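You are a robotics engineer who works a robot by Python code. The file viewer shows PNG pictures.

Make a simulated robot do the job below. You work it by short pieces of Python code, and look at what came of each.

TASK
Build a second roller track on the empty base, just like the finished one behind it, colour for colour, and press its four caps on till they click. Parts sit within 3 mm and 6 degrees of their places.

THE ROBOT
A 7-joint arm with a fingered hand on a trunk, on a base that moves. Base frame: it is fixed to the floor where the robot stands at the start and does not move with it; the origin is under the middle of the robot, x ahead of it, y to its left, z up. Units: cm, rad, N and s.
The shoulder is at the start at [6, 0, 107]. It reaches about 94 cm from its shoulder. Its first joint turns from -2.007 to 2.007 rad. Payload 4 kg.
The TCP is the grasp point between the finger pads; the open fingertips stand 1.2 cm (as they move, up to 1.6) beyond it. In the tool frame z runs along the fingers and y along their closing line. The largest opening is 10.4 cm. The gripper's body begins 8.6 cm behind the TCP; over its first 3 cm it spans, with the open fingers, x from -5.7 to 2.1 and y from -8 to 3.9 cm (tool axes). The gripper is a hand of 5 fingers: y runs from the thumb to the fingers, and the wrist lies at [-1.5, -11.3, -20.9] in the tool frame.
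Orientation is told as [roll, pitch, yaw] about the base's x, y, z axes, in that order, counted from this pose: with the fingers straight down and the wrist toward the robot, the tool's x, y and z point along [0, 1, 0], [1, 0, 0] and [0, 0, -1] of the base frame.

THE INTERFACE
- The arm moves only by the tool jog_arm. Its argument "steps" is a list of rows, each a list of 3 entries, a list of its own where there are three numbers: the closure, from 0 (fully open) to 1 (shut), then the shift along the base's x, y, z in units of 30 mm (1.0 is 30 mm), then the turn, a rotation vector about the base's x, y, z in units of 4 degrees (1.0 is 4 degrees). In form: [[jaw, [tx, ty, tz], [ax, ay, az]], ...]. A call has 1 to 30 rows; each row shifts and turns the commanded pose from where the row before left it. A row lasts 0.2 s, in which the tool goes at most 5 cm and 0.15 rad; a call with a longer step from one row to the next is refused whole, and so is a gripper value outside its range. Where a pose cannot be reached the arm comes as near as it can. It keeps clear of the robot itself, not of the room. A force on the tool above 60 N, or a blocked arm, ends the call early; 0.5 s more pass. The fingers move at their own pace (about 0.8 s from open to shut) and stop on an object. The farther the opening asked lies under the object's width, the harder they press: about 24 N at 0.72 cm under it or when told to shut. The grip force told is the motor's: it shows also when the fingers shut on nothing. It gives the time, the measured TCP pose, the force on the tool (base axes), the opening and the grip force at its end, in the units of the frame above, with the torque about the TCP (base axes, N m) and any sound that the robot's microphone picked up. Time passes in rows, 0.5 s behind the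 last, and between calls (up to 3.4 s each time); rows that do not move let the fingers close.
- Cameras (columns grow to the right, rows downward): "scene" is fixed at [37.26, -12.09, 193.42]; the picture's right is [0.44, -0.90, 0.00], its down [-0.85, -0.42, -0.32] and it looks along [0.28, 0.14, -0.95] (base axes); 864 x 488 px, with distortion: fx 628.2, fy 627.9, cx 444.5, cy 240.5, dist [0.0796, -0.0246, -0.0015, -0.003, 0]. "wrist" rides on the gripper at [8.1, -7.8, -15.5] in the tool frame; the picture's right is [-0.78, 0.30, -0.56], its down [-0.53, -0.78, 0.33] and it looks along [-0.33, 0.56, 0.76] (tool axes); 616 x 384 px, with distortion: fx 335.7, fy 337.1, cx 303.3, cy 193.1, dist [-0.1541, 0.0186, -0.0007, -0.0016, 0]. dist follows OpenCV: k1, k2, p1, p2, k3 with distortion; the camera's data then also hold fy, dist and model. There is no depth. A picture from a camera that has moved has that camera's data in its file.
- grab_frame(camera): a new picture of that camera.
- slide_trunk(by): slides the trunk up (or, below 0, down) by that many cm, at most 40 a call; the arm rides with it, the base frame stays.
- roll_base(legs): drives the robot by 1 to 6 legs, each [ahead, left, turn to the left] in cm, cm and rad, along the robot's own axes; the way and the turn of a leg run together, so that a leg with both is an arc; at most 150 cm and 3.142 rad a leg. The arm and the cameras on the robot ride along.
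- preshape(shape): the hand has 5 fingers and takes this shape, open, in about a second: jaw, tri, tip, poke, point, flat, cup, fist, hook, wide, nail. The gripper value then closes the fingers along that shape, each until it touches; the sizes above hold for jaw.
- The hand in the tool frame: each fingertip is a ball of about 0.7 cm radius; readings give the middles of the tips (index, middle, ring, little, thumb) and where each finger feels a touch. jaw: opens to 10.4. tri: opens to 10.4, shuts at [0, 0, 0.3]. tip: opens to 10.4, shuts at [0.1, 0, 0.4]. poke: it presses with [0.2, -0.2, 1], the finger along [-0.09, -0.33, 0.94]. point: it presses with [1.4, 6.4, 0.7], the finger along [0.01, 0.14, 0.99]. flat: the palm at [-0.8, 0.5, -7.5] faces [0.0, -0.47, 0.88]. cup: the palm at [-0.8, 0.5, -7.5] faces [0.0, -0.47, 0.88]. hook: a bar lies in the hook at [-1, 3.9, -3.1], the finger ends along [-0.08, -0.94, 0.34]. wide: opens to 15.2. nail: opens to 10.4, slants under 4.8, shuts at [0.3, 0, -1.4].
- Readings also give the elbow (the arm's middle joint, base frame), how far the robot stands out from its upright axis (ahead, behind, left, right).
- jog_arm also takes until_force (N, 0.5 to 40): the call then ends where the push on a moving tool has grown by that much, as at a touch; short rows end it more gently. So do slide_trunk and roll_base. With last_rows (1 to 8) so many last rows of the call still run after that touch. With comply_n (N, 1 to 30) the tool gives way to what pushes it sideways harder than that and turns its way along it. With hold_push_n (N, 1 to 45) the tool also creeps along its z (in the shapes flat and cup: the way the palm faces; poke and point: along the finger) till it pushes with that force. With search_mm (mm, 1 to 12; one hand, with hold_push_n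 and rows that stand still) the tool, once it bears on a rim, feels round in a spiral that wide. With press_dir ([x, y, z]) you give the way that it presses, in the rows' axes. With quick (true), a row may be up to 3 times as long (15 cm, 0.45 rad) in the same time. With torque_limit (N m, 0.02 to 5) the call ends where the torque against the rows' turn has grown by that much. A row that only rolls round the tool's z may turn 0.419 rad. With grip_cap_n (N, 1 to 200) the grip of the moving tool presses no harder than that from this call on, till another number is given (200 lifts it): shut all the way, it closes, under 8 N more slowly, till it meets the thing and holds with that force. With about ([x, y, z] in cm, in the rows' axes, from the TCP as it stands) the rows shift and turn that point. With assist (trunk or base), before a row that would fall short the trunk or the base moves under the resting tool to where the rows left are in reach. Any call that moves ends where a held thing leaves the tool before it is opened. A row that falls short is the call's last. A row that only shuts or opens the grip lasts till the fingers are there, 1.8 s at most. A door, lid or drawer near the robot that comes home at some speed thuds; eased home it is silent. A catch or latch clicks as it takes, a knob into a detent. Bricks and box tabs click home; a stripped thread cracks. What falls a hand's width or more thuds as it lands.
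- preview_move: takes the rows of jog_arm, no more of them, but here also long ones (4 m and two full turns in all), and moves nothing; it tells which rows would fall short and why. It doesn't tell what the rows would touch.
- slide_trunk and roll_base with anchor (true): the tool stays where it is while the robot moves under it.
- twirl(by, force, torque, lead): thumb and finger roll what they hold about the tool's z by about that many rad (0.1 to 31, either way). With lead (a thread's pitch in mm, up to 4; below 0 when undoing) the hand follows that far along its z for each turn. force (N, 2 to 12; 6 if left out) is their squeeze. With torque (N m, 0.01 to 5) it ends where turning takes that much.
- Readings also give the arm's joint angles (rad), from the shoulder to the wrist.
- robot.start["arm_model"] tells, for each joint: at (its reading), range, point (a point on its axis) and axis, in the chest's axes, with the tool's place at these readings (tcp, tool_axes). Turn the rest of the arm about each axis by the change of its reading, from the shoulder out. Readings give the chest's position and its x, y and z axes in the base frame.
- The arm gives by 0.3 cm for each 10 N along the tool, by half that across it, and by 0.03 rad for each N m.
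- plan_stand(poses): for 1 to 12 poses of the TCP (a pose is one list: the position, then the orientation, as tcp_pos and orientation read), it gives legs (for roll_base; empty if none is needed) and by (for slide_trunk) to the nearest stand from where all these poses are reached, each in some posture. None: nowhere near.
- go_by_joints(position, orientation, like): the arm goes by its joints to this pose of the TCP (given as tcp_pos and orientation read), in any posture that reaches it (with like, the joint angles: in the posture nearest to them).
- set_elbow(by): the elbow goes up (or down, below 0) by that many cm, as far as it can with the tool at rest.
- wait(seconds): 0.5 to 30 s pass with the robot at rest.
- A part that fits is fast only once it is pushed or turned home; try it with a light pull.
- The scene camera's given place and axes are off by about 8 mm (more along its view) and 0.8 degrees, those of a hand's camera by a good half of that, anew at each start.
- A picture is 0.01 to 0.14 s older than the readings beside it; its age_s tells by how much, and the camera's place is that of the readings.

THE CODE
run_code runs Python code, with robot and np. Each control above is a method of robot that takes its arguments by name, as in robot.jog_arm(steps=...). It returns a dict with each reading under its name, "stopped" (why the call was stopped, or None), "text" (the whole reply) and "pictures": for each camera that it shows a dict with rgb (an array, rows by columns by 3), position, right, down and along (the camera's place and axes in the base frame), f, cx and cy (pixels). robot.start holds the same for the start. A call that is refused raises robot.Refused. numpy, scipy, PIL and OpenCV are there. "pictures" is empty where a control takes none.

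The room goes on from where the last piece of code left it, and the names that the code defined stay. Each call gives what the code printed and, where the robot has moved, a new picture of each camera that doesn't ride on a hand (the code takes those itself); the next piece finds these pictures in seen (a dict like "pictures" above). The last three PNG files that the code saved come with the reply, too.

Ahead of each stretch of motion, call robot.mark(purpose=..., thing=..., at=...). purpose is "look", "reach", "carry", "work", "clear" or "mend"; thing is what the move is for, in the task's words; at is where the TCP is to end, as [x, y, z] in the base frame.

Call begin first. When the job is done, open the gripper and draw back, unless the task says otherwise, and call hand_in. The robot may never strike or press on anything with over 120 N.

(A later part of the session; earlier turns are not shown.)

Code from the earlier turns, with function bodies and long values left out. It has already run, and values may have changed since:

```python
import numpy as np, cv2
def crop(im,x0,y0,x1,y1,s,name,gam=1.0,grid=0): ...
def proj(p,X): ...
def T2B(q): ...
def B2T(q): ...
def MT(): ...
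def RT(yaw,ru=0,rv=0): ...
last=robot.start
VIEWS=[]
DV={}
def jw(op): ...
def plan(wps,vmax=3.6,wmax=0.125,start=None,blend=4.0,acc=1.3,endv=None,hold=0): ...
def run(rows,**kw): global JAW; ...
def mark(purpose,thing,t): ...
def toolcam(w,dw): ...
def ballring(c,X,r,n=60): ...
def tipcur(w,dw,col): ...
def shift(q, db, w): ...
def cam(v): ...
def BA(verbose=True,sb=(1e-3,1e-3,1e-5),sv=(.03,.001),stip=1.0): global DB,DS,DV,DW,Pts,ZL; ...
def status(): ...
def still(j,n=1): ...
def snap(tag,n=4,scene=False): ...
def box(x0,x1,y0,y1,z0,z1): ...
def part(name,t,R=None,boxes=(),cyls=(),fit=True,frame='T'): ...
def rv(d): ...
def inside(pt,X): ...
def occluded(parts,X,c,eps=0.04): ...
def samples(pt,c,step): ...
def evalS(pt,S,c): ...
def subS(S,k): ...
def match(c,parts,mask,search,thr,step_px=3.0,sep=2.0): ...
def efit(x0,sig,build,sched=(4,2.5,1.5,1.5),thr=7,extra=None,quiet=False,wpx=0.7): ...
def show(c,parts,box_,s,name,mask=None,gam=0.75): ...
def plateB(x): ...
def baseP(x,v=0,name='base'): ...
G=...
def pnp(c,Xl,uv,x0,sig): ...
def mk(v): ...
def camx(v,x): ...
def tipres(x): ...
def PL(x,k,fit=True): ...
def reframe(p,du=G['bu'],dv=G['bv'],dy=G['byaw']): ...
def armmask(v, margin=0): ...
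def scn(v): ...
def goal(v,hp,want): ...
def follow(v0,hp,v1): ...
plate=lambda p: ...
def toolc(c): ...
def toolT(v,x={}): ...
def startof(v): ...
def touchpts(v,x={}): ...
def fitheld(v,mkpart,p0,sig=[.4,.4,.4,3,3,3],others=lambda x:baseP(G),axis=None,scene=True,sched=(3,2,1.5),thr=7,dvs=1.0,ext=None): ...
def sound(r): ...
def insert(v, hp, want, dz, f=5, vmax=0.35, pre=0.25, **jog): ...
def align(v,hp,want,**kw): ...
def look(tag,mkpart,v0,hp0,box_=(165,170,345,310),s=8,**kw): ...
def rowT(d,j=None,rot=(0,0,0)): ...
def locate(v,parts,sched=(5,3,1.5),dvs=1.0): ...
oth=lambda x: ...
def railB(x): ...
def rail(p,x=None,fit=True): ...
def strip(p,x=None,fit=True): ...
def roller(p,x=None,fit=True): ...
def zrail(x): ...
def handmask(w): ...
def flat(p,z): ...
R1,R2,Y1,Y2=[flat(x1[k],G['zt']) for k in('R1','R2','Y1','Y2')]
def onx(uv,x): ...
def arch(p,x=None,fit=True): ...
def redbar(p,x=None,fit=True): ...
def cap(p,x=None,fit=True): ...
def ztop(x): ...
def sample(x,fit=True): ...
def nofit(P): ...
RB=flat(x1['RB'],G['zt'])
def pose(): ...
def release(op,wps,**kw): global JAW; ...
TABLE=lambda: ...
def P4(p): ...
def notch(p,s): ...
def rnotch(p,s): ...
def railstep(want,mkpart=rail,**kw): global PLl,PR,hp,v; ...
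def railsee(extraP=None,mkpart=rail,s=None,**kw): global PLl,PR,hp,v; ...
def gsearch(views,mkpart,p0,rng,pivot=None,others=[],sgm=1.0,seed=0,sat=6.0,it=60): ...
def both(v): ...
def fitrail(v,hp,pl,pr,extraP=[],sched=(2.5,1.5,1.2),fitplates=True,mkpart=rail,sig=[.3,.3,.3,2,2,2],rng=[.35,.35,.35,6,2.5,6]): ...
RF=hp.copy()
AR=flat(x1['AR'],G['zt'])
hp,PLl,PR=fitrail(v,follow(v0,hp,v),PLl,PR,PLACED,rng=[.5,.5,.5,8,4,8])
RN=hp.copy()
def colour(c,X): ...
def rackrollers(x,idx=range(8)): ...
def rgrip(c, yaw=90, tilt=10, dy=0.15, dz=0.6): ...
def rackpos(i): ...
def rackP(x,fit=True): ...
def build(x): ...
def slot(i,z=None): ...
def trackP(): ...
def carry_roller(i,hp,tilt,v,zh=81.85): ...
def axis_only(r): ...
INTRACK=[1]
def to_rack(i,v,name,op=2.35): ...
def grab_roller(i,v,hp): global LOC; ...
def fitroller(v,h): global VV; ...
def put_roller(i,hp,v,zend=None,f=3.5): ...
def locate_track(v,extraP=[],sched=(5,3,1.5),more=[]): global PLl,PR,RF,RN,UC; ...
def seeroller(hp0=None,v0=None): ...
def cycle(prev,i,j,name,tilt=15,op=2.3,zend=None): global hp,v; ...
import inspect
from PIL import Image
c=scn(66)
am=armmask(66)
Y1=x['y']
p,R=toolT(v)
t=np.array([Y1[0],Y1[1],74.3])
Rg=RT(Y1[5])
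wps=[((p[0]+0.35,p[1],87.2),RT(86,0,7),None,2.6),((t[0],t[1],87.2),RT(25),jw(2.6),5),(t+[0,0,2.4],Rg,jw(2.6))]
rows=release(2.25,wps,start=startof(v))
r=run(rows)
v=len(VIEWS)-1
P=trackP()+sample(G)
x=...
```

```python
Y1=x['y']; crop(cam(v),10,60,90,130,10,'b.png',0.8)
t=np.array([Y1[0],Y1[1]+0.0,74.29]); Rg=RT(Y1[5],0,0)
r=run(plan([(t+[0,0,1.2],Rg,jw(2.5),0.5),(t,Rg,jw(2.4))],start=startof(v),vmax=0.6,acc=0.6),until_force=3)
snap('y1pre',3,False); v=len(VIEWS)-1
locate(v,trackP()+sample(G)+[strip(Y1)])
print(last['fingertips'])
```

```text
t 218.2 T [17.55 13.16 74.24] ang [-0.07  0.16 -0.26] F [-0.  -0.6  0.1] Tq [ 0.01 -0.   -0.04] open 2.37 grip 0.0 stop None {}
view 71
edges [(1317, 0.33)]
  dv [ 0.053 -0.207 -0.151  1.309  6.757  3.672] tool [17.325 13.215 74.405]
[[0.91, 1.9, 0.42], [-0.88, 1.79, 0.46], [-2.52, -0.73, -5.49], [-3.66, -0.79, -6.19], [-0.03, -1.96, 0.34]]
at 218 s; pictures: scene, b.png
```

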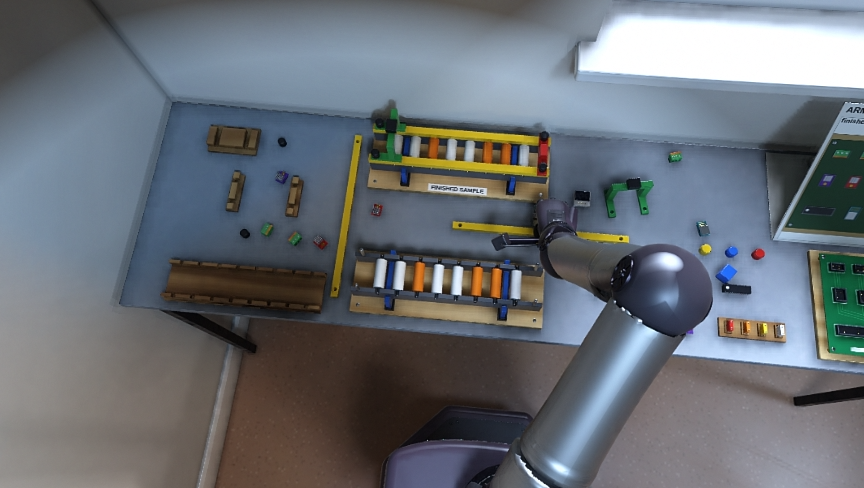

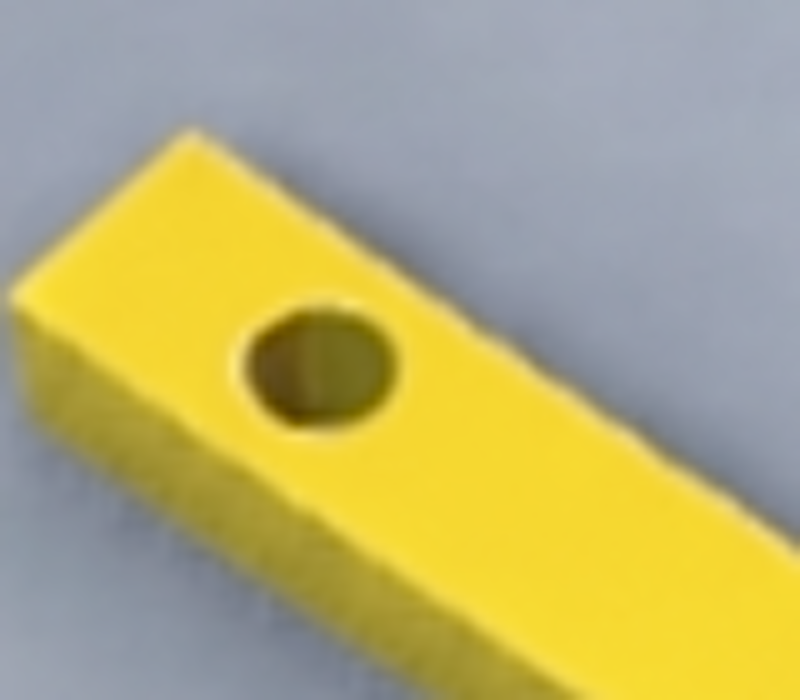

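```python
r=run([rowT((-0.06,0.03,-0.13))]+still(1.0),grip_cap_n=11)
snap('y1grip',4,True); v=len(VIEWS)-1
locate(v,trackP()+sample(G))
x=efit({'y':Y1},{'y':[.2,.2,.05,2,.2,1.5]},lambda x:[(cam(v),nofit(trackP()+sample(G))+[strip(x['y'])],mk(v)),(scn(v),[strip(x['y'])],armmask(v))],sched=(6,3,1.5))
hp=x['y']; print(touchpts(v)); print(last['fingertips'])
show(cam(v),trackP()+sample(G)+[strip(hp)],(0,0,616,384),2,'a.png',mk(v),0.8)
```

```text
t 220.0 T [17.3  13.15 74.26] ang [-0.04  0.22 -0.12] F [-0.7  0.1  1.7] Tq [0.02 0.03 0.02] open 0.69 grip 11.5 stop None {'touch': [[0.8, 0.71, 0.63], [-0.88, 0.64, 0.26], None, None, [-0.05, -0.82, 0.3]]}
view 72
edges [(854, 0.66)]
  dv [ 0.086 -0.201 -0.076  4.704  1.382  1.979] tool [17.184 13.216 74.358]
edges [(452, 0.13), (57, 0.31)]
   y [17.201 13.136 73.029 -1.328 -0.135  0.377] +- [0.023 0.009 0.017 0.247 0.098 0.052]
[array([16.387, 13.927, 73.726]), array([18.066, 13.854, 74.1  ]), array([17.234, 12.396, 74.059])]
[[0.91, 1.08, 0.48], [-0.92, 1.04, 0.38], [-2.45, -0.59, -6.17], [-3.54, -0.82, -6.81], [0.01, -1.25, 0.27]]
at 220 s; pictures: scene, a.png
```

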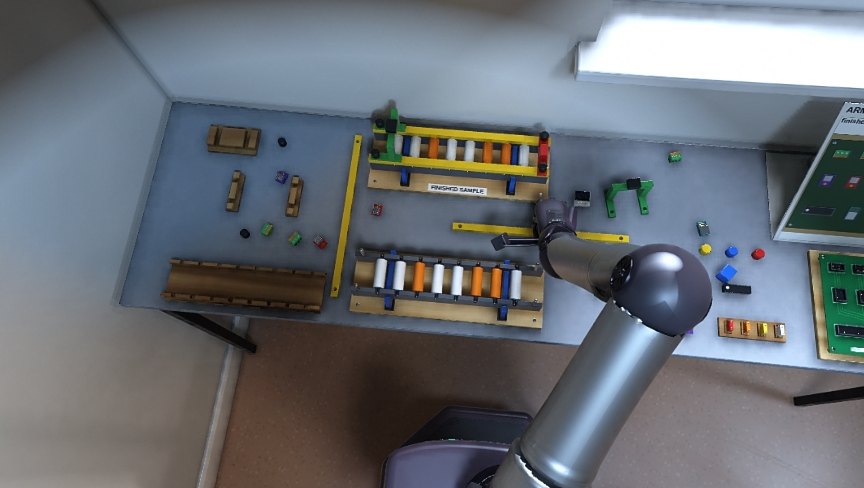

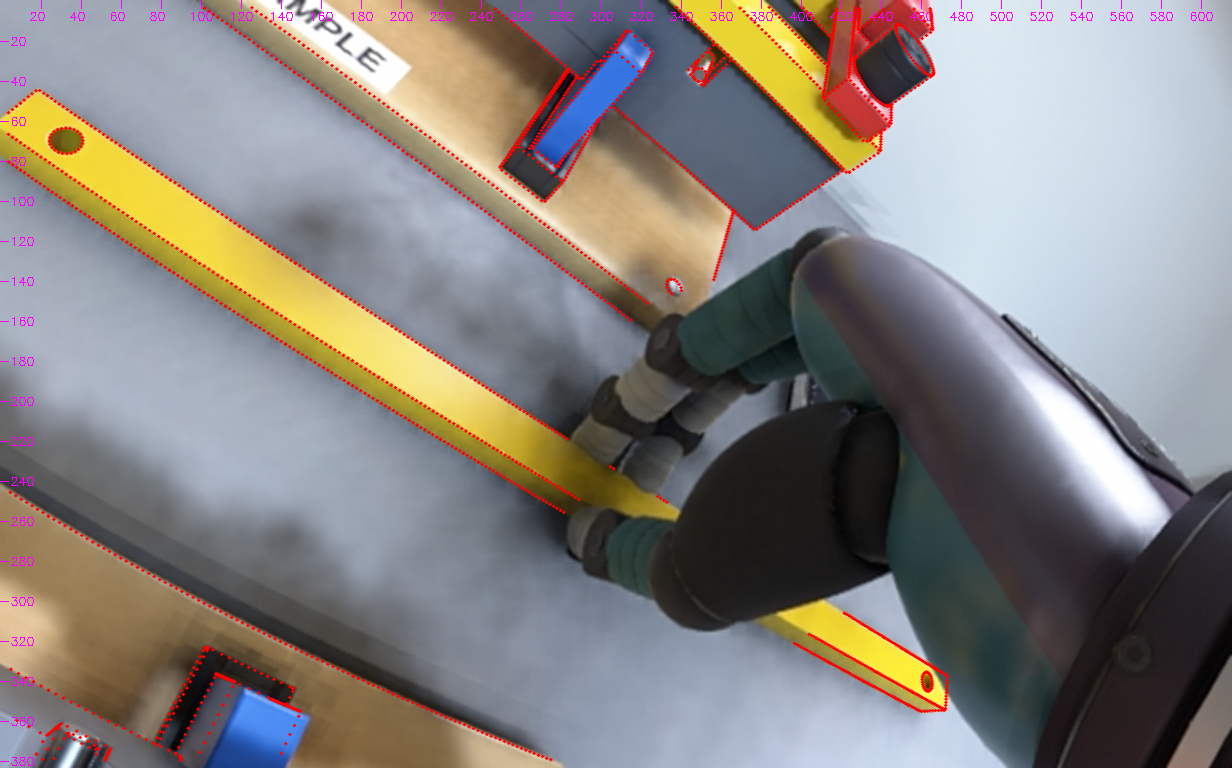

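```python
want=np.array([RF[0],RF[1],84.8,0,-0.9,0]); t,Rn=goal(v,hp,want); p,R=toolT(v)
mark('carry','yellow strip',t-[0,0,3.6])
wps=[((p[0]-0.3,p[1],80.0),MT().T@R,None,3.5),((9,11.0,87.3),Rn,None,4),((t[0]+0.5,t[1]+0.5,87.0),Rn,None,1.0),(t,Rn,None)]
rows=plan(wps,start=startof(v),vmax=2.6,acc=0.9); print(len(rows)); r=run(rows); print(sound(r))
v0=v; snap('y1over',5,True); v=len(VIEWS)-1
h0=follow(v0,hp,v); locate_track(v,nofit([strip(h0)]),more=sample(G)); h0=follow(v0,hp,v); print(h0)
show(cam(v),trackP()+sample(G)+[strip(h0)],(0,0,616,384),2,'a.png',mk(v),0.8)
```

```text
14
t 224.0 T [ 0.04  3.41 86.05] ang [-0.51  1.67 -1.16] F [-0.3  0.4  0.2] Tq [-0.    0.02  0.01] open 0.71 grip 10.7 stop None {'touch': [[0.79, 0.5, 0.36], [-0.92, 0.6, 0.35], None, None, [-0.12, -0.81, 0.39]]}
[]
view 73
  rails u -0.11 -0.19 lean -0.6 -0.2 dv [-0.06 -0.12 -0.05  2.87  1.46 -1.04] tool [-0.188  3.483 86.076]
[-0.15   3.437 84.746  0.179 -1.081 -0.163]
at 224 s; pictures: scene, a.png
```

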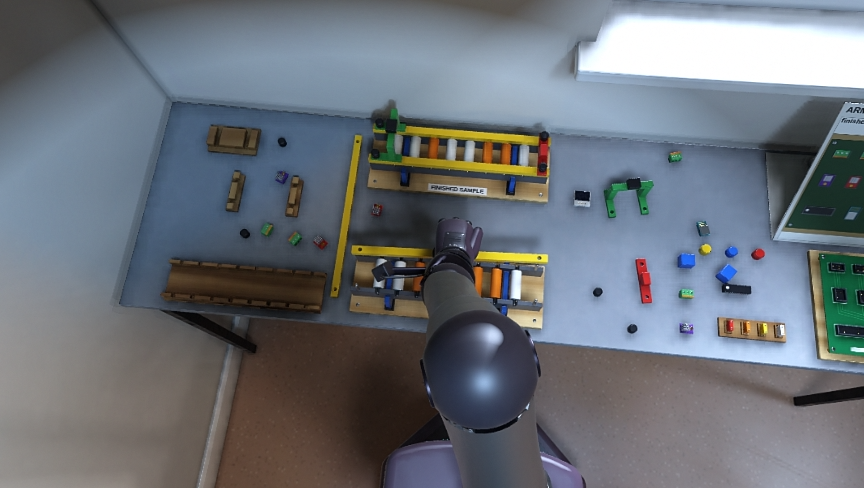

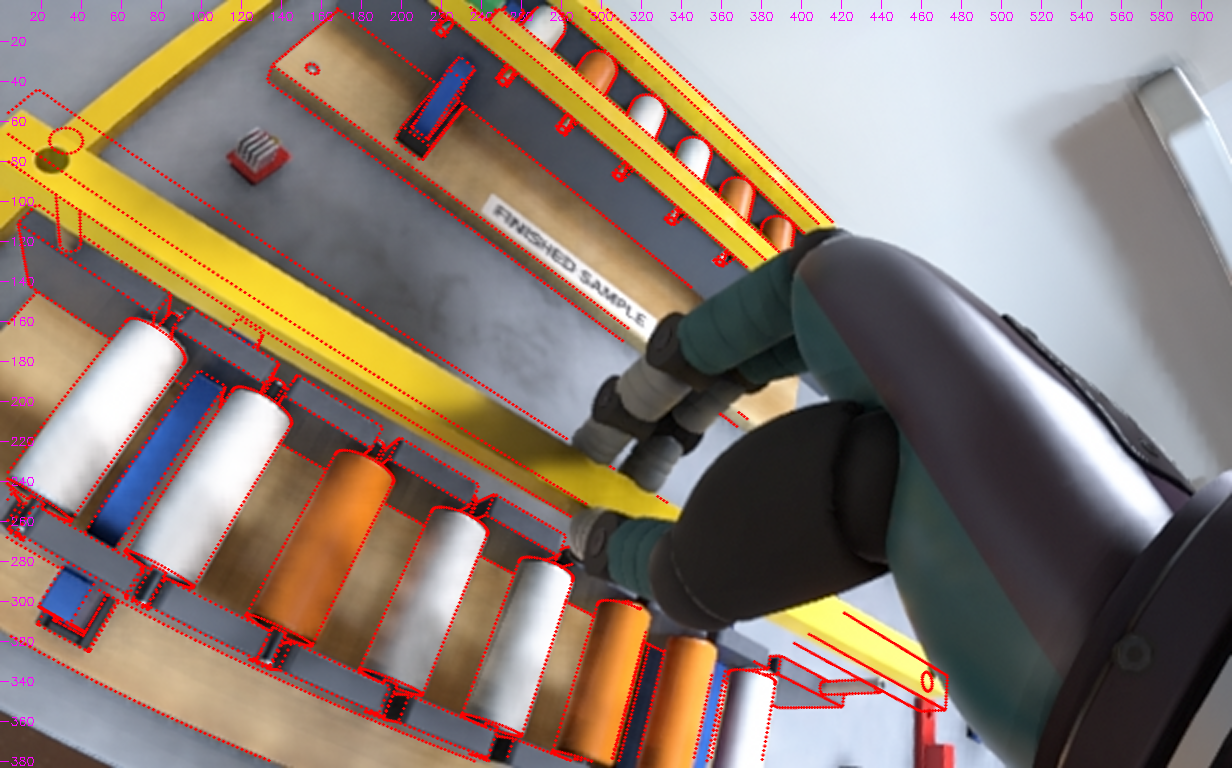

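```python
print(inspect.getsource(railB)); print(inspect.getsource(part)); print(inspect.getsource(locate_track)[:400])
def pinP(b,top=None,fit=True):
    # b: u,v of foot, u,v of top
    zb=RF[2]+G['rH']; zt=RF[2]+G['ph']
    return part('pin',(0,0,0),None,[],[(b[0],b[1],zb,b[2],b[3],zt,G['pr'])],fit)
def holesof(hp,pts): return np.array(pts,float)@rv(hp[3:]).T+hp[:3]
def pinsof(Rl): return holesof(Rl,[(s*16,0,G['ph']) for s in(-1,1)])
DONE=[]
def fitstrip(v,h0,which,search=True,sched=(2.5,1.5,1.2),rng=[.3,.3,.3,6,2.5,4]):
    k='_dv%d'%v; am=armmask(v); Rl=RF if which=='F' else RN; Ro=RN if which=='F' else RF
    stat=baseP(G)+[plate(PLl),plate(PR),rail(Ro)]+nofit([roller(np.r_[slot(i),0,0,0]) for i in INTRACK])+sample(G)+DONE
    if search: h0=gsearch(both(v),strip,h0,rng,pivot=toolT(v)[0]-[0,0,0.35],others=stat+[rail(Rl)])
    def build(x):
        P=stat+[rail(x['r']),strip(x['hp'])]; return [(camx(v,x),P,mk(v)),(scn(v),P,am,1.0)]
    def extra(x):
        p,R=toolT(v,x); q=R.T@(holesof(x['hp'],[(0,0,G['yT'])])[0]-p); return np.array([(q[2]-ZIN)/0.08])
    x=efit({'hp':h0,'r':Rl.copy(),k:DV[v].copy()},{'hp':[.3,.3,.3,3,1.5,1.5],'r':[.08,.05,.02,1.0,.03,.1],k:[.05,.05,.05,.001,.001,.001]},build,sched=sched,thr=6,extra=extra)
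    DV[v]=x[k]; hp=x['hp']; Rl[:]=x['r']; H=holesof(hp,[(s*16,0,0) for s in(-1,1)]); Pn=pinsof(Rl)
    print('hole-pin L',(H-Pn)[0].round(3),'R',(H-Pn)[1].round(3),'tool',toolT(v)[0],'zin',extra(x)*0.08+ZIN)
    V=build(x); c=V[0][0]; ims=[]
    for X in Pn:
        uv=proj(c,T2B(X))[0].astype(int); x0=int(np.clip(uv[0]-45,0,616-90)); y0=int(np.clip(uv[1]-45,0,384-90))
        show(c,V[0][1],(x0,y0,x0+90,y0+90),7,'t.png',mk(v),0.8); ims.append(np.array(Image.open('t.png')))
    ims2=[]
    for X in Pn:
        uv=proj(V[1][0],T2B(X))[0].astype(int); x0=uv[0]-22; y0=uv[1]-15
        show(V[1][0],V[1][1],(x0,y0,x0+45,y0+30),14,'t.png',am,0.8); ims2.append(np.array(Image.open('t.png')))
    import os; os.remove('t.png')
    Image.fromarray(np.vstack([np.hstack(ims),np.hstack(ims2)])).save('b.png'); globals()['VV']=V
    return hp
p,R=toolT(72); ZIN=(R.T@(holesof(hp,[(0,0,G['yT'])])[0]-p))[2]; print(ZIN)
hp72=hp.copy()
hp=fitstrip(v,h0,'F')
show(cam(v),VV[0][1],(0,0,616,384),2,'a.png',mk(v),0.8)
```

```text
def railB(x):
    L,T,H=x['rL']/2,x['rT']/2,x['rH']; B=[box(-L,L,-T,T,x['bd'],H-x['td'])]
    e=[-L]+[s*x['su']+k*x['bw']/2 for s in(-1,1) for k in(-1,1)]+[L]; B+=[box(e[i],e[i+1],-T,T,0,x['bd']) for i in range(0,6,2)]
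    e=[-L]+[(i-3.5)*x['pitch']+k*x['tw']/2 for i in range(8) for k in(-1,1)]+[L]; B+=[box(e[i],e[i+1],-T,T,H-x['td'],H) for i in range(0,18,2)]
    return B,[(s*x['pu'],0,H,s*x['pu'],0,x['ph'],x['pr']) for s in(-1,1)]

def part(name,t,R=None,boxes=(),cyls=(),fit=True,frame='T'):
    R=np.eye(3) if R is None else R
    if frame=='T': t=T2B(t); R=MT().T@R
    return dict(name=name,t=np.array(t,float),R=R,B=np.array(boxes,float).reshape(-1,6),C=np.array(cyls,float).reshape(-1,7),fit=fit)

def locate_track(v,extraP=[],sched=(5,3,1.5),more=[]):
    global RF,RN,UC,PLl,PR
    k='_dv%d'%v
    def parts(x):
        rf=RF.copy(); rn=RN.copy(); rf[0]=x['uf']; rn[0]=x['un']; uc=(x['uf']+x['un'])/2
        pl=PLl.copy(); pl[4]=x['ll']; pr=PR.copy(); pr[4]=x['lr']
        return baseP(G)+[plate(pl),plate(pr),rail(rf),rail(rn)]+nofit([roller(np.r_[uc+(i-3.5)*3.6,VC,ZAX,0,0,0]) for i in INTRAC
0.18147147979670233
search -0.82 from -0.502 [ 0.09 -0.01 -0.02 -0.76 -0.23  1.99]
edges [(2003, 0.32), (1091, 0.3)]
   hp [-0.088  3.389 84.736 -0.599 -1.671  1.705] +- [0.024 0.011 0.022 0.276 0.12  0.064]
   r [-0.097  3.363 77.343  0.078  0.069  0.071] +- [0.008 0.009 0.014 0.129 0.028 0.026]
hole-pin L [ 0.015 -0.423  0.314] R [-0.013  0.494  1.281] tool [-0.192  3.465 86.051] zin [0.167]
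at 224 s; pictures: b.png, a.png
```

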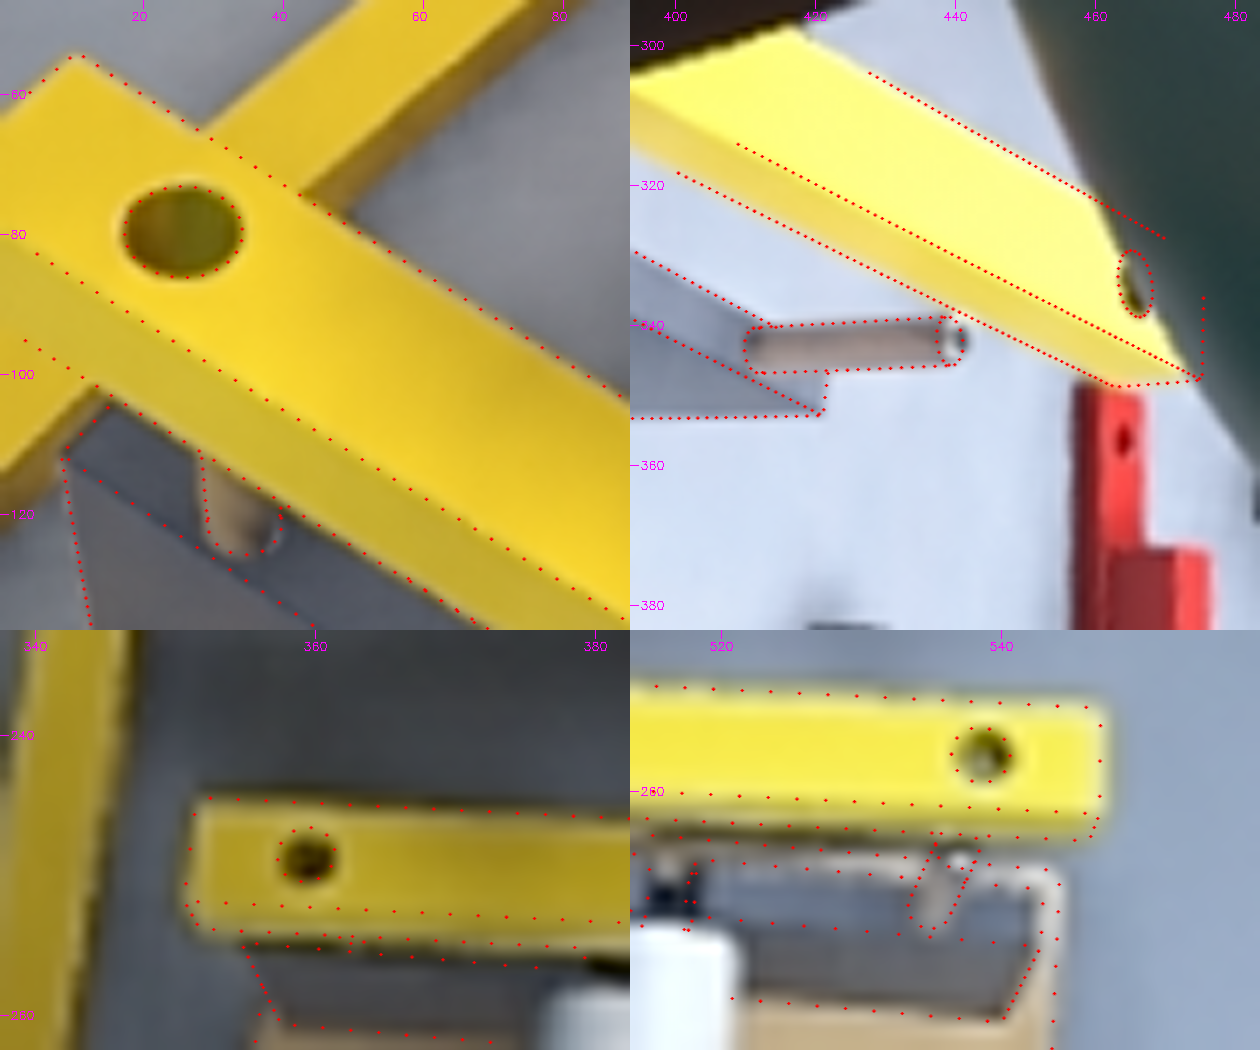

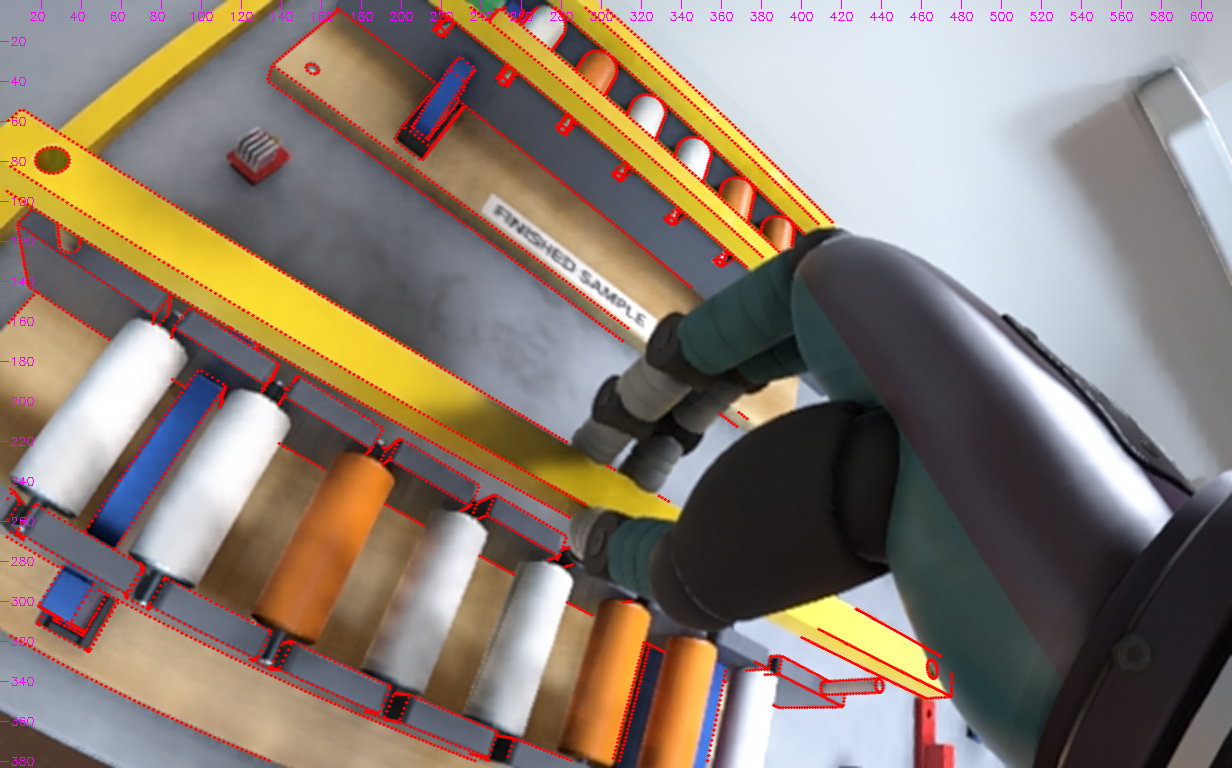

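```python
def wantstrip(Rl,hl,hr,roll=0):
    Pn=pinsof(Rl); L=Pn[0]+[0,0,hl]; Rr=Pn[1]+[0,0,hr]; d=Rr-L
    return np.r_[(L+Rr)/2,roll,-np.degrees(np.arctan2(d[2],d[0])),np.degrees(np.arctan2(d[1],d[0]))]
def restrip(which,search=False,**kw):
    global v,hp
    v0=v; snap('y',5,True); v=len(VIEWS)-1
    h0=follow(v0,hp,v); sv=RF.copy(),RN.copy()
    locate(v,trackP()+sample(G)+DONE+nofit([strip(h0)])); h0=follow(v0,hp,v); print('expected',h0)
    hp=fitstrip(v,h0,which,search,**kw)
r=align(v,hp,wantstrip(RF,0.25,0.75,hp[3]),vmax=0.5,acc=0.4,wmax=0.015)
restrip('F',True,rng=[.15,.15,.15,2,1,1])
```

```text
t 224.9 T [ 0.14  3.39 85.77] ang [-2.07  1.42 -0.75] F [ 0.4  0.1 -0.2] Tq [ 0.01 -0.04  0.05] open 0.71 grip 10.8 stop None {'touch': [[0.78, 0.56, 0.35], [-0.93, 0.61, 0.36], None, None, [-0.14, -0.83, 0.27]]}
view 74
edges [(2085, 0.44)]
  dv [-0.18  -0.14  -0.038  1.445  0.447 -0.176] tool [-0.175  3.491 85.806]
expected [-0.083  3.409 84.491 -0.803 -1.261  0.175]
search -0.827 from -0.826 [ 0.03  0.   -0.02 -0.03  0.23  0.13]
edges [(1956, 0.3), (1094, 0.31)]
   hp [-0.05   3.404 84.484 -0.862 -1.276  0.266] +- [0.024 0.011 0.022 0.273 0.12  0.064]
   r [-0.092  3.362 77.34   0.084  0.059  0.09 ] +- [0.008 0.009 0.014 0.13  0.028 0.026]
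hole-pin L [ 0.04  -0.     0.176] R [0.032 0.103 0.921] tool [-0.151  3.491 85.792] zin [0.159]
at 225 s; pictures: scene, b.png
```

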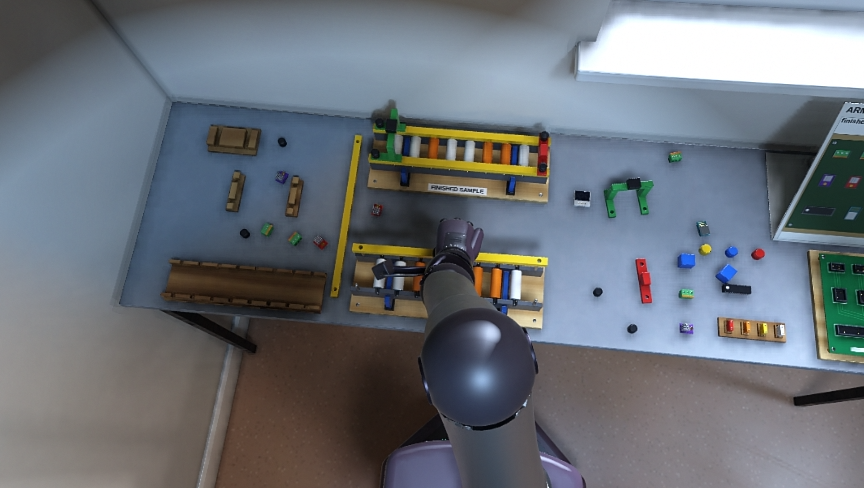

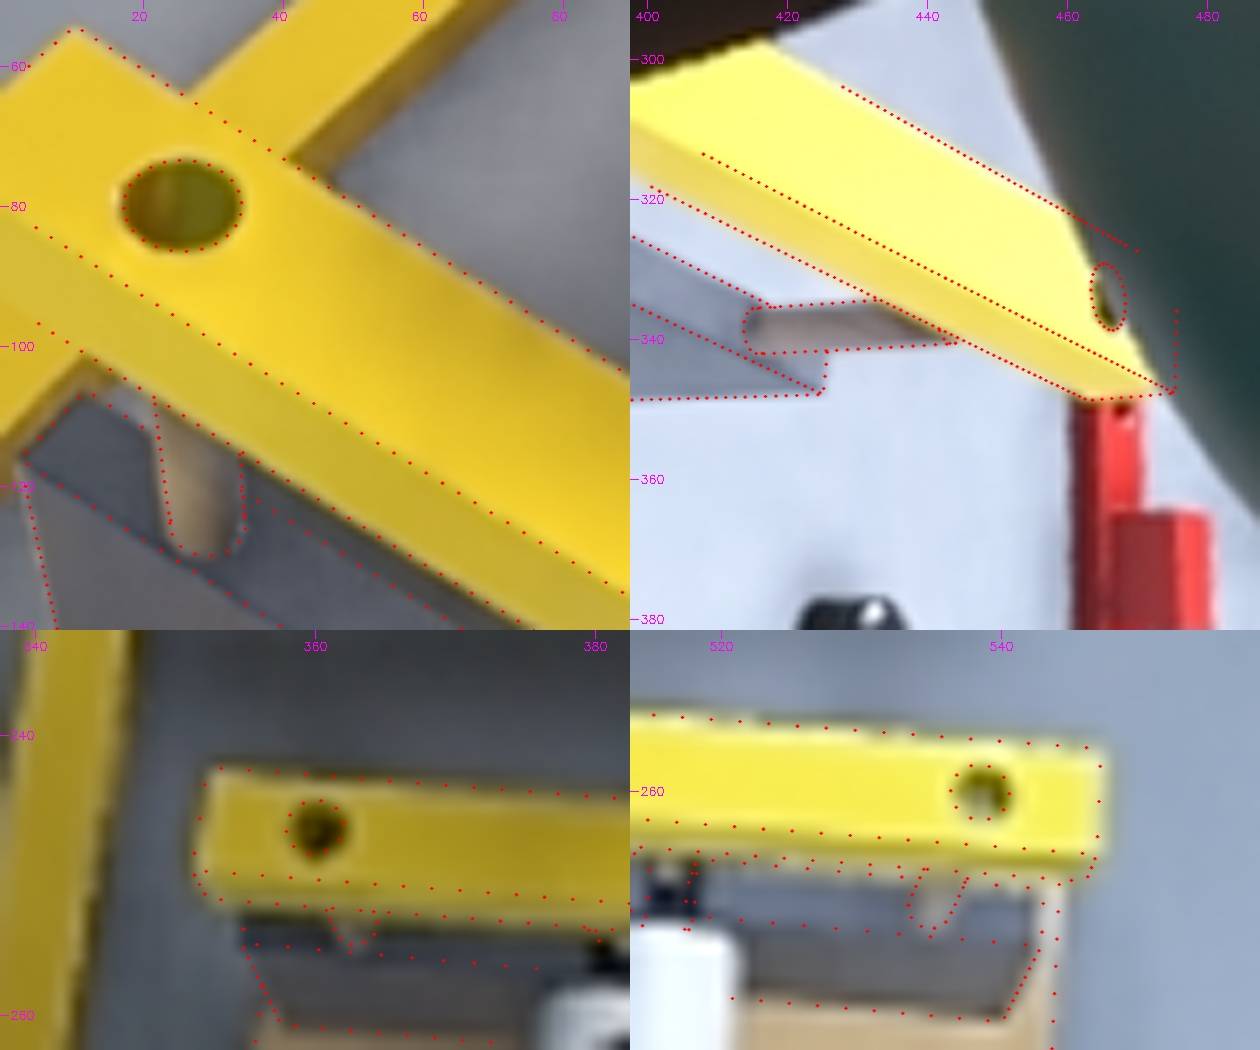

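```python
t,R=goal(v,hp,wantstrip(RF,-0.55,0.2,hp[3]))
r=run(plan([(t,R,None)],start=startof(v),vmax=0.25,acc=0.25,wmax=0.01),until_force=2.5)
restrip('F',True,rng=[.15,.15,.2,2,2.5,1.5])
```

```text
t 226.1 T [ 0.1   3.38 84.98] ang [-2.57  1.31 -0.39] F [ 0.3  0.4 -0.6] Tq [ 0.02 -0.02  0.01] open 0.71 grip 10.6 stop None {'touch': [[0.82, 0.42, 0.37], [-0.9, 0.56, 0.31], None, None, [-0.04, -0.84, 0.29]]}
view 75
edges [(2047, 0.49)]
  dv [-0.1   -0.135 -0.124  1.165  1.072  0.372] tool [-0.149  3.421 85.033]
expected [-0.058  3.329 83.725 -1.026 -0.889 -0.26 ]
search -0.829 from -0.826 [ 0.02  0.01 -0.04 -0.23  0.45  0.27]
edges [(1899, 0.29), (1066, 0.31)]
   hp [-0.041  3.324 83.732 -1.098 -0.795 -0.112] +- [0.024 0.011 0.022 0.277 0.121 0.064]
   r [-0.064  3.36  77.354 -0.168  0.057  0.112] +- [0.009 0.009 0.015 0.137 0.029 0.028]
hole-pin L [ 0.018  0.005 -0.455] R [ 0.015 -0.116  0.021] tool [-0.128  3.427 85.031] zin [0.149]
at 226 s; pictures: scene, b.png
```

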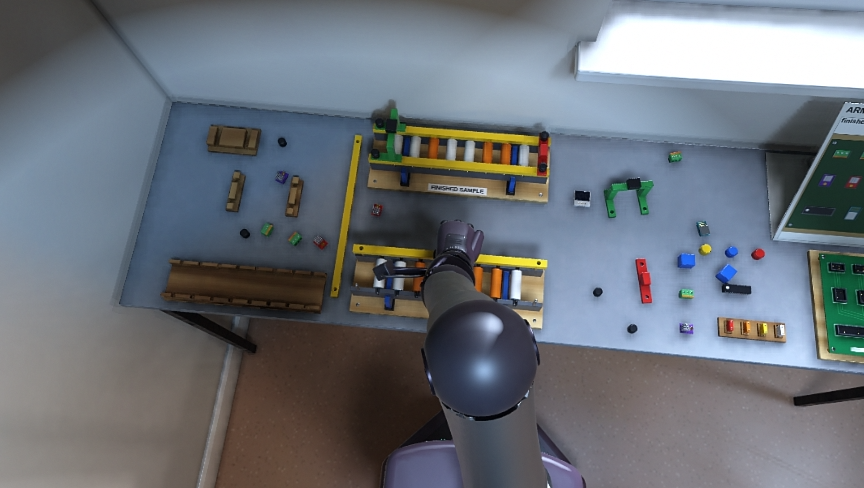

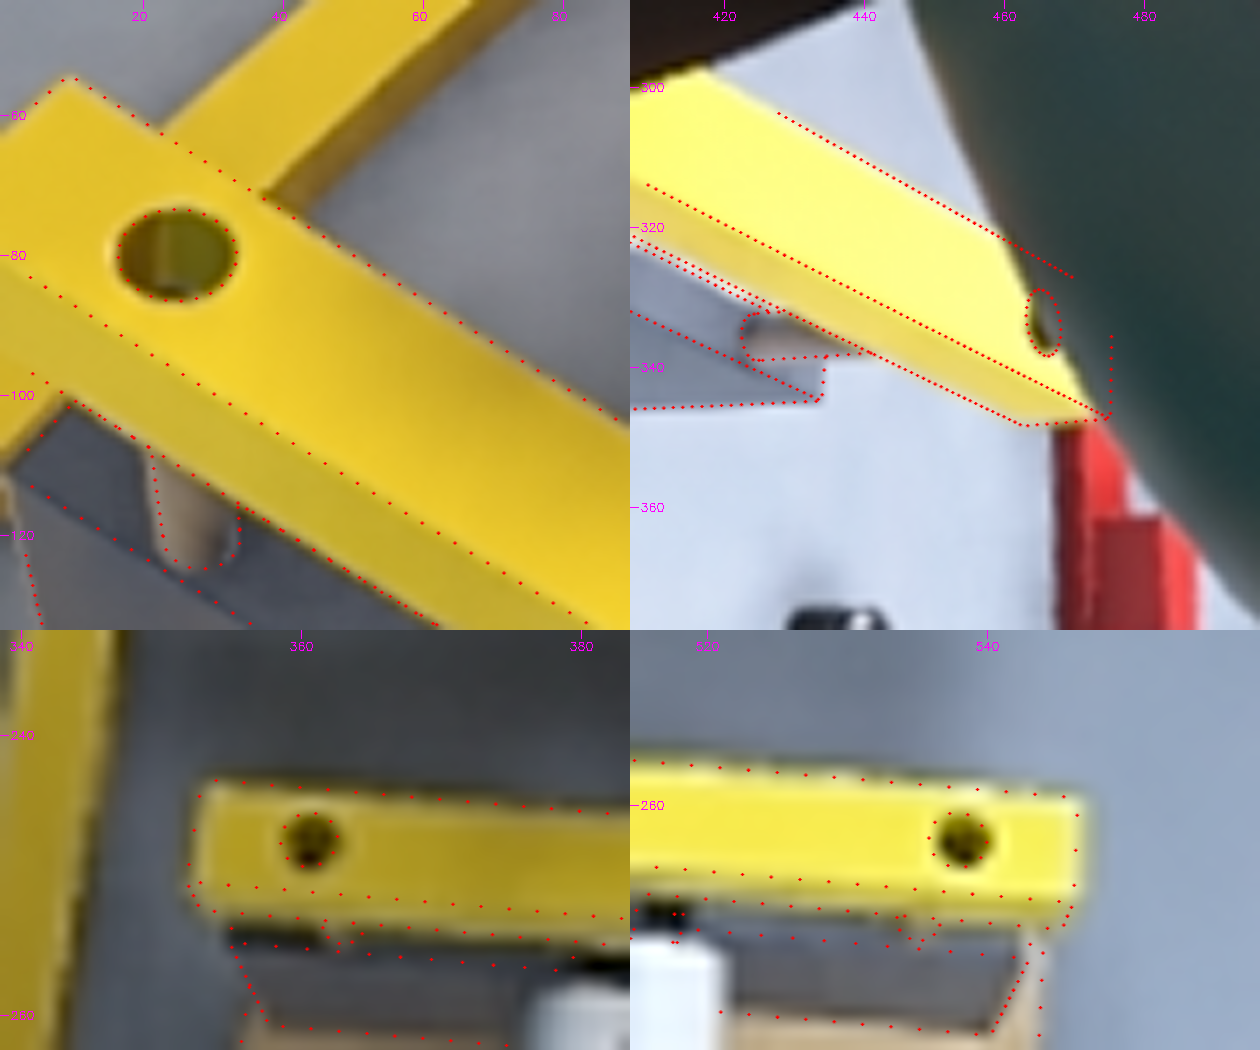

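```python
rows=[rowT((0,0.05,0),rot=(0,0,0.18))]+[rowT((0,0,-0.12))]+[rowT((0,0,-0.2))]*3
r=run(rows,until_force=2.5)
restrip('F',True,rng=[.15,.15,.2,2,2.5,1.5])
```

```text
t 227.7 T [ 0.11  3.35 84.17] ang [-2.56  1.29 -0.34] F [ 0.2  0.7 -0.7] Tq [ 0.02 -0.02 -0.03] open 0.71 grip 10.7 stop None {'touch': [[0.82, 0.47, 0.41], [-0.91, 0.61, 0.3], None, None, [-0.06, -0.8, 0.36]]}
view 76
edges [(2017, 0.52)]
  dv [-0.082 -0.146 -0.088  3.204 -0.543 -0.21 ] tool [-0.185  3.383 84.299]
expected [-0.1    3.278 83.    -1.167 -0.766 -0.229]
search -0.83 from -0.82 [ 0.02  0.02 -0.07 -0.08  0.36  0.32]
edges [(1838, 0.32), (1022, 0.32)]
   hp [-0.049  3.283 82.969 -1.104 -0.815 -0.038] +- [0.027 0.011 0.022 0.267 0.126 0.066]
   r [-0.049  3.359 77.36   0.078  0.055  0.08 ] +- [0.01  0.009 0.015 0.139 0.029 0.03 ]
hole-pin L [-0.004 -0.036 -1.229] R [-0.007 -0.098 -0.742] tool [-0.155  3.383 84.275] zin [0.157]
at 228 s; pictures: scene, b.png
```

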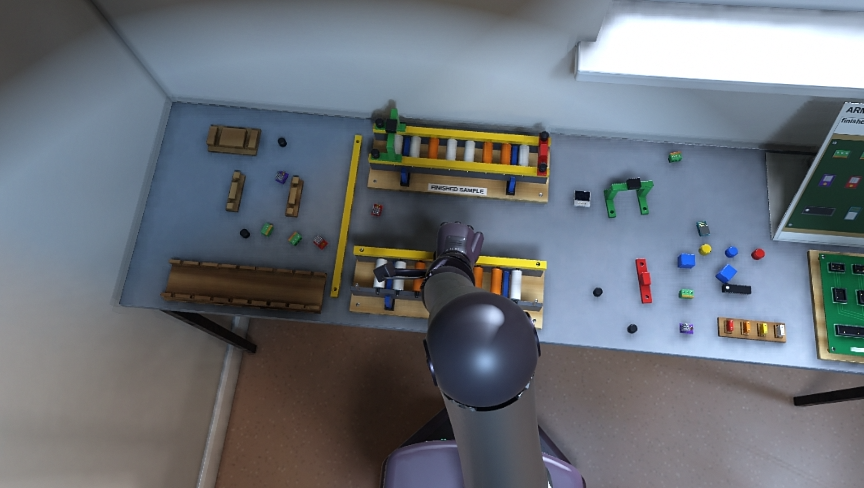

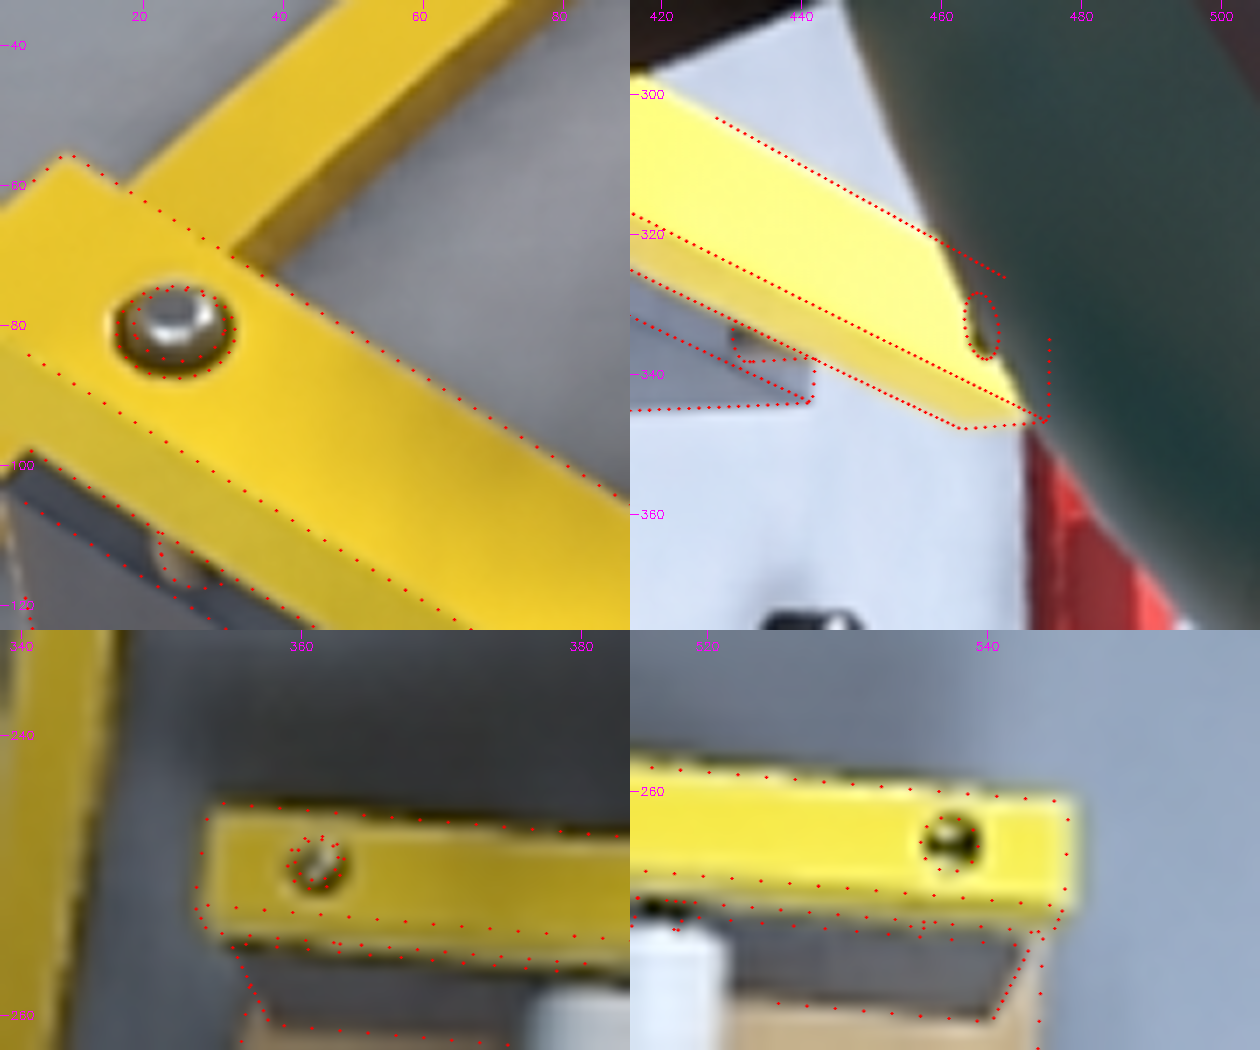

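```python
rows=[rowT((0.0,0.06,-0.3),rot=(0,0.25,0.04))]*3+[rowT((0,0.01,-0.32))]*3
r=run(rows,until_force=3)
restrip('F',False)
```

```text
t 229.3 T [ 0.2   3.61 82.37] ang [-2.14  1.6   0.1 ] F [ 0.4 -0.7  0.7] Tq [-0.04  0.01  0.  ] open 0.72 grip 11.0 stop None {'touch': [[0.82, 0.48, 0.37], [-0.94, 0.63, 0.3], None, None, [-0.09, -0.81, 0.27]]}
view 77
edges [(1583, 0.52)]
  dv [-0.211  0.052 -0.051 -3.707  0.665 -0.259] tool [-0.035  3.624 82.331]
expected [ 0.059  3.539 81.023 -0.505 -0.193  0.602]
edges [(1604, 0.29), (976, 0.31)]
   hp [-0.032  3.485 81.11  -1.369 -0.142 -0.07 ] +- [0.028 0.012 0.023 0.27  0.139 0.075]
   r [-0.064  3.304 77.361 -1.43   0.055  0.069] +- [0.015 0.01  0.018 0.162 0.03  0.039]
hole-pin L [ 0.026  0.055 -2.899] R [ 0.026 -0.021 -2.788] tool [-0.101  3.61  82.403] zin [0.141]
at 229 s; pictures: scene, b.png
```

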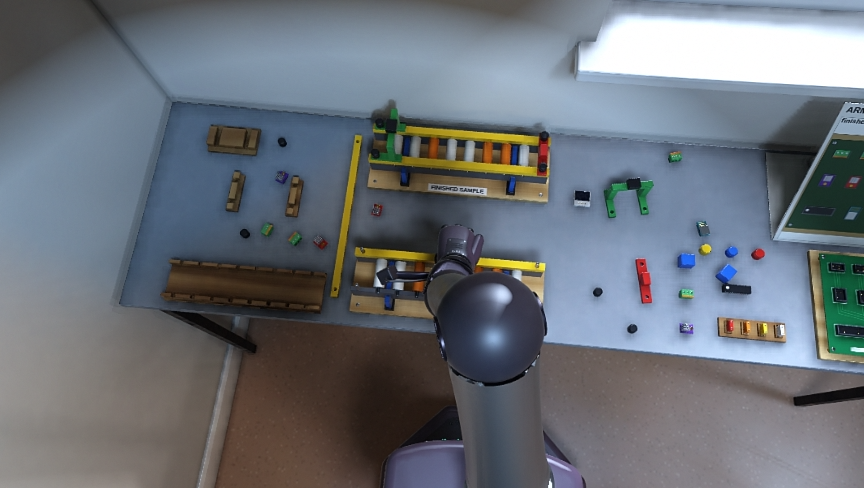

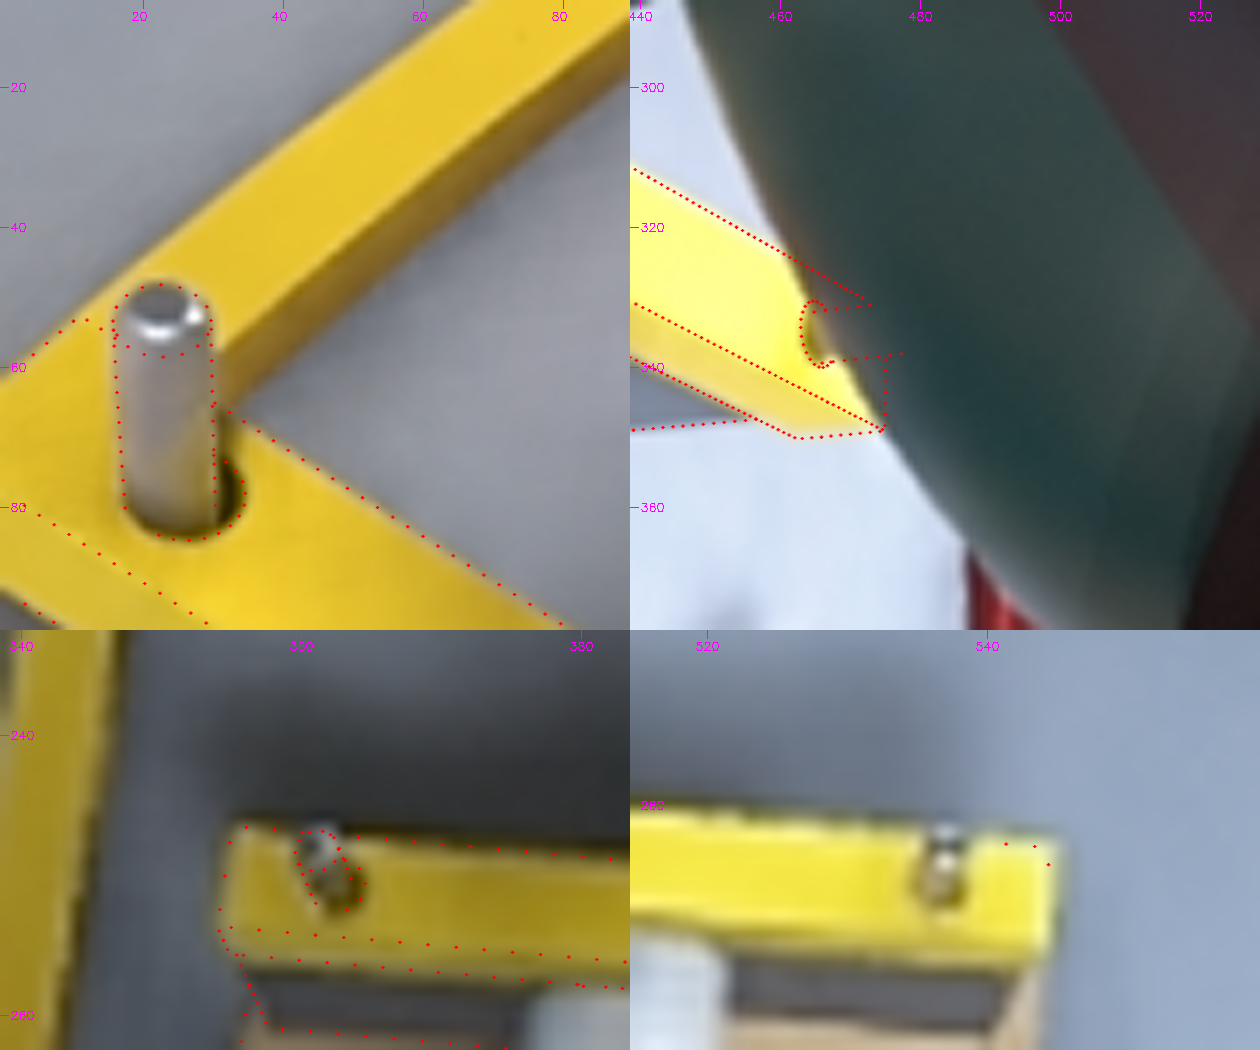

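```python
SF=np.array([RF[0],3.39,81.15,0,0,0]); RF[1:]=[3.36,77.36,0,0.05,0.07]; DONE=[strip(SF)]
x=efit({'y':Y2},{'y':[.3,.3,.001,.001,.001,1]},lambda x:[(scn(v),[strip(x['y'])],armmask(v))],sched=(3,2,1.5))
assert np.linalg.norm(x['y'][:2]-Y2[:2])<0.3
p,R=toolT(v); t=np.array([Y2[0],Y2[1],74.27]); Rg=RT(Y2[5])
mark('clear','yellow strip',(p[0],p[1],86.5))
wps=[((p[0],p[1],87.0),RT(2),None,2.8),((t[0],t[1]-0.8,87.0),RT(82),jw(2.6),5),(t+[0,0,2.3],Rg,jw(2.6))]
rows=release(2.5,wps,start=startof(v)); print(len(rows))
mark('reach','yellow strip',t); r=run(rows); print(sound(r))
snap('y2above',4,True); v=len(VIEWS)-1
P=trackP()+sample(G)+DONE+[rackP(G)]
locate(v,P+[strip(Y2)])
x=efit({'y':Y2},{'y':[.2,.2,.001,.001,.001,.5]},lambda x:[(cam(v),nofit(trackP()+sample(G))+[strip(x['y'])],mk(v)),(scn(v),[strip(x['y'])],armmask(v))],sched=(3,1.5))
show(cam(v),P+[strip(x['y'])],(0,0,616,384),2,'a.png',mk(v),0.8)
```

```text
edges [(72, 0.19)]
   y [-21.788  13.851  73.027  -0.      0.     89.99 ] +- [0.02  0.047 0.001 0.001 0.001 0.109]
19
t 234.5 T [-21.58  13.78  76.59] ang [89.95 -0.28  0.08] F [ 0.2 -0.2  0.4] Tq [-0.01 -0.01  0.03] open 2.71 grip 0.0 stop None {}
[]
view 78
edges [(838, 0.35)]
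  dv [0.137 0.021 0.053 1.293 3.244 0.96 ] tool [-21.663  13.854  76.578]
edges [(401, 0.25), (55, 0.19)]
   y [-21.785  13.848  73.027  -0.      0.     89.987] +- [0.003 0.01  0.001 0.001 0.001 0.016]
at 234 s; pictures: scene, a.png
```

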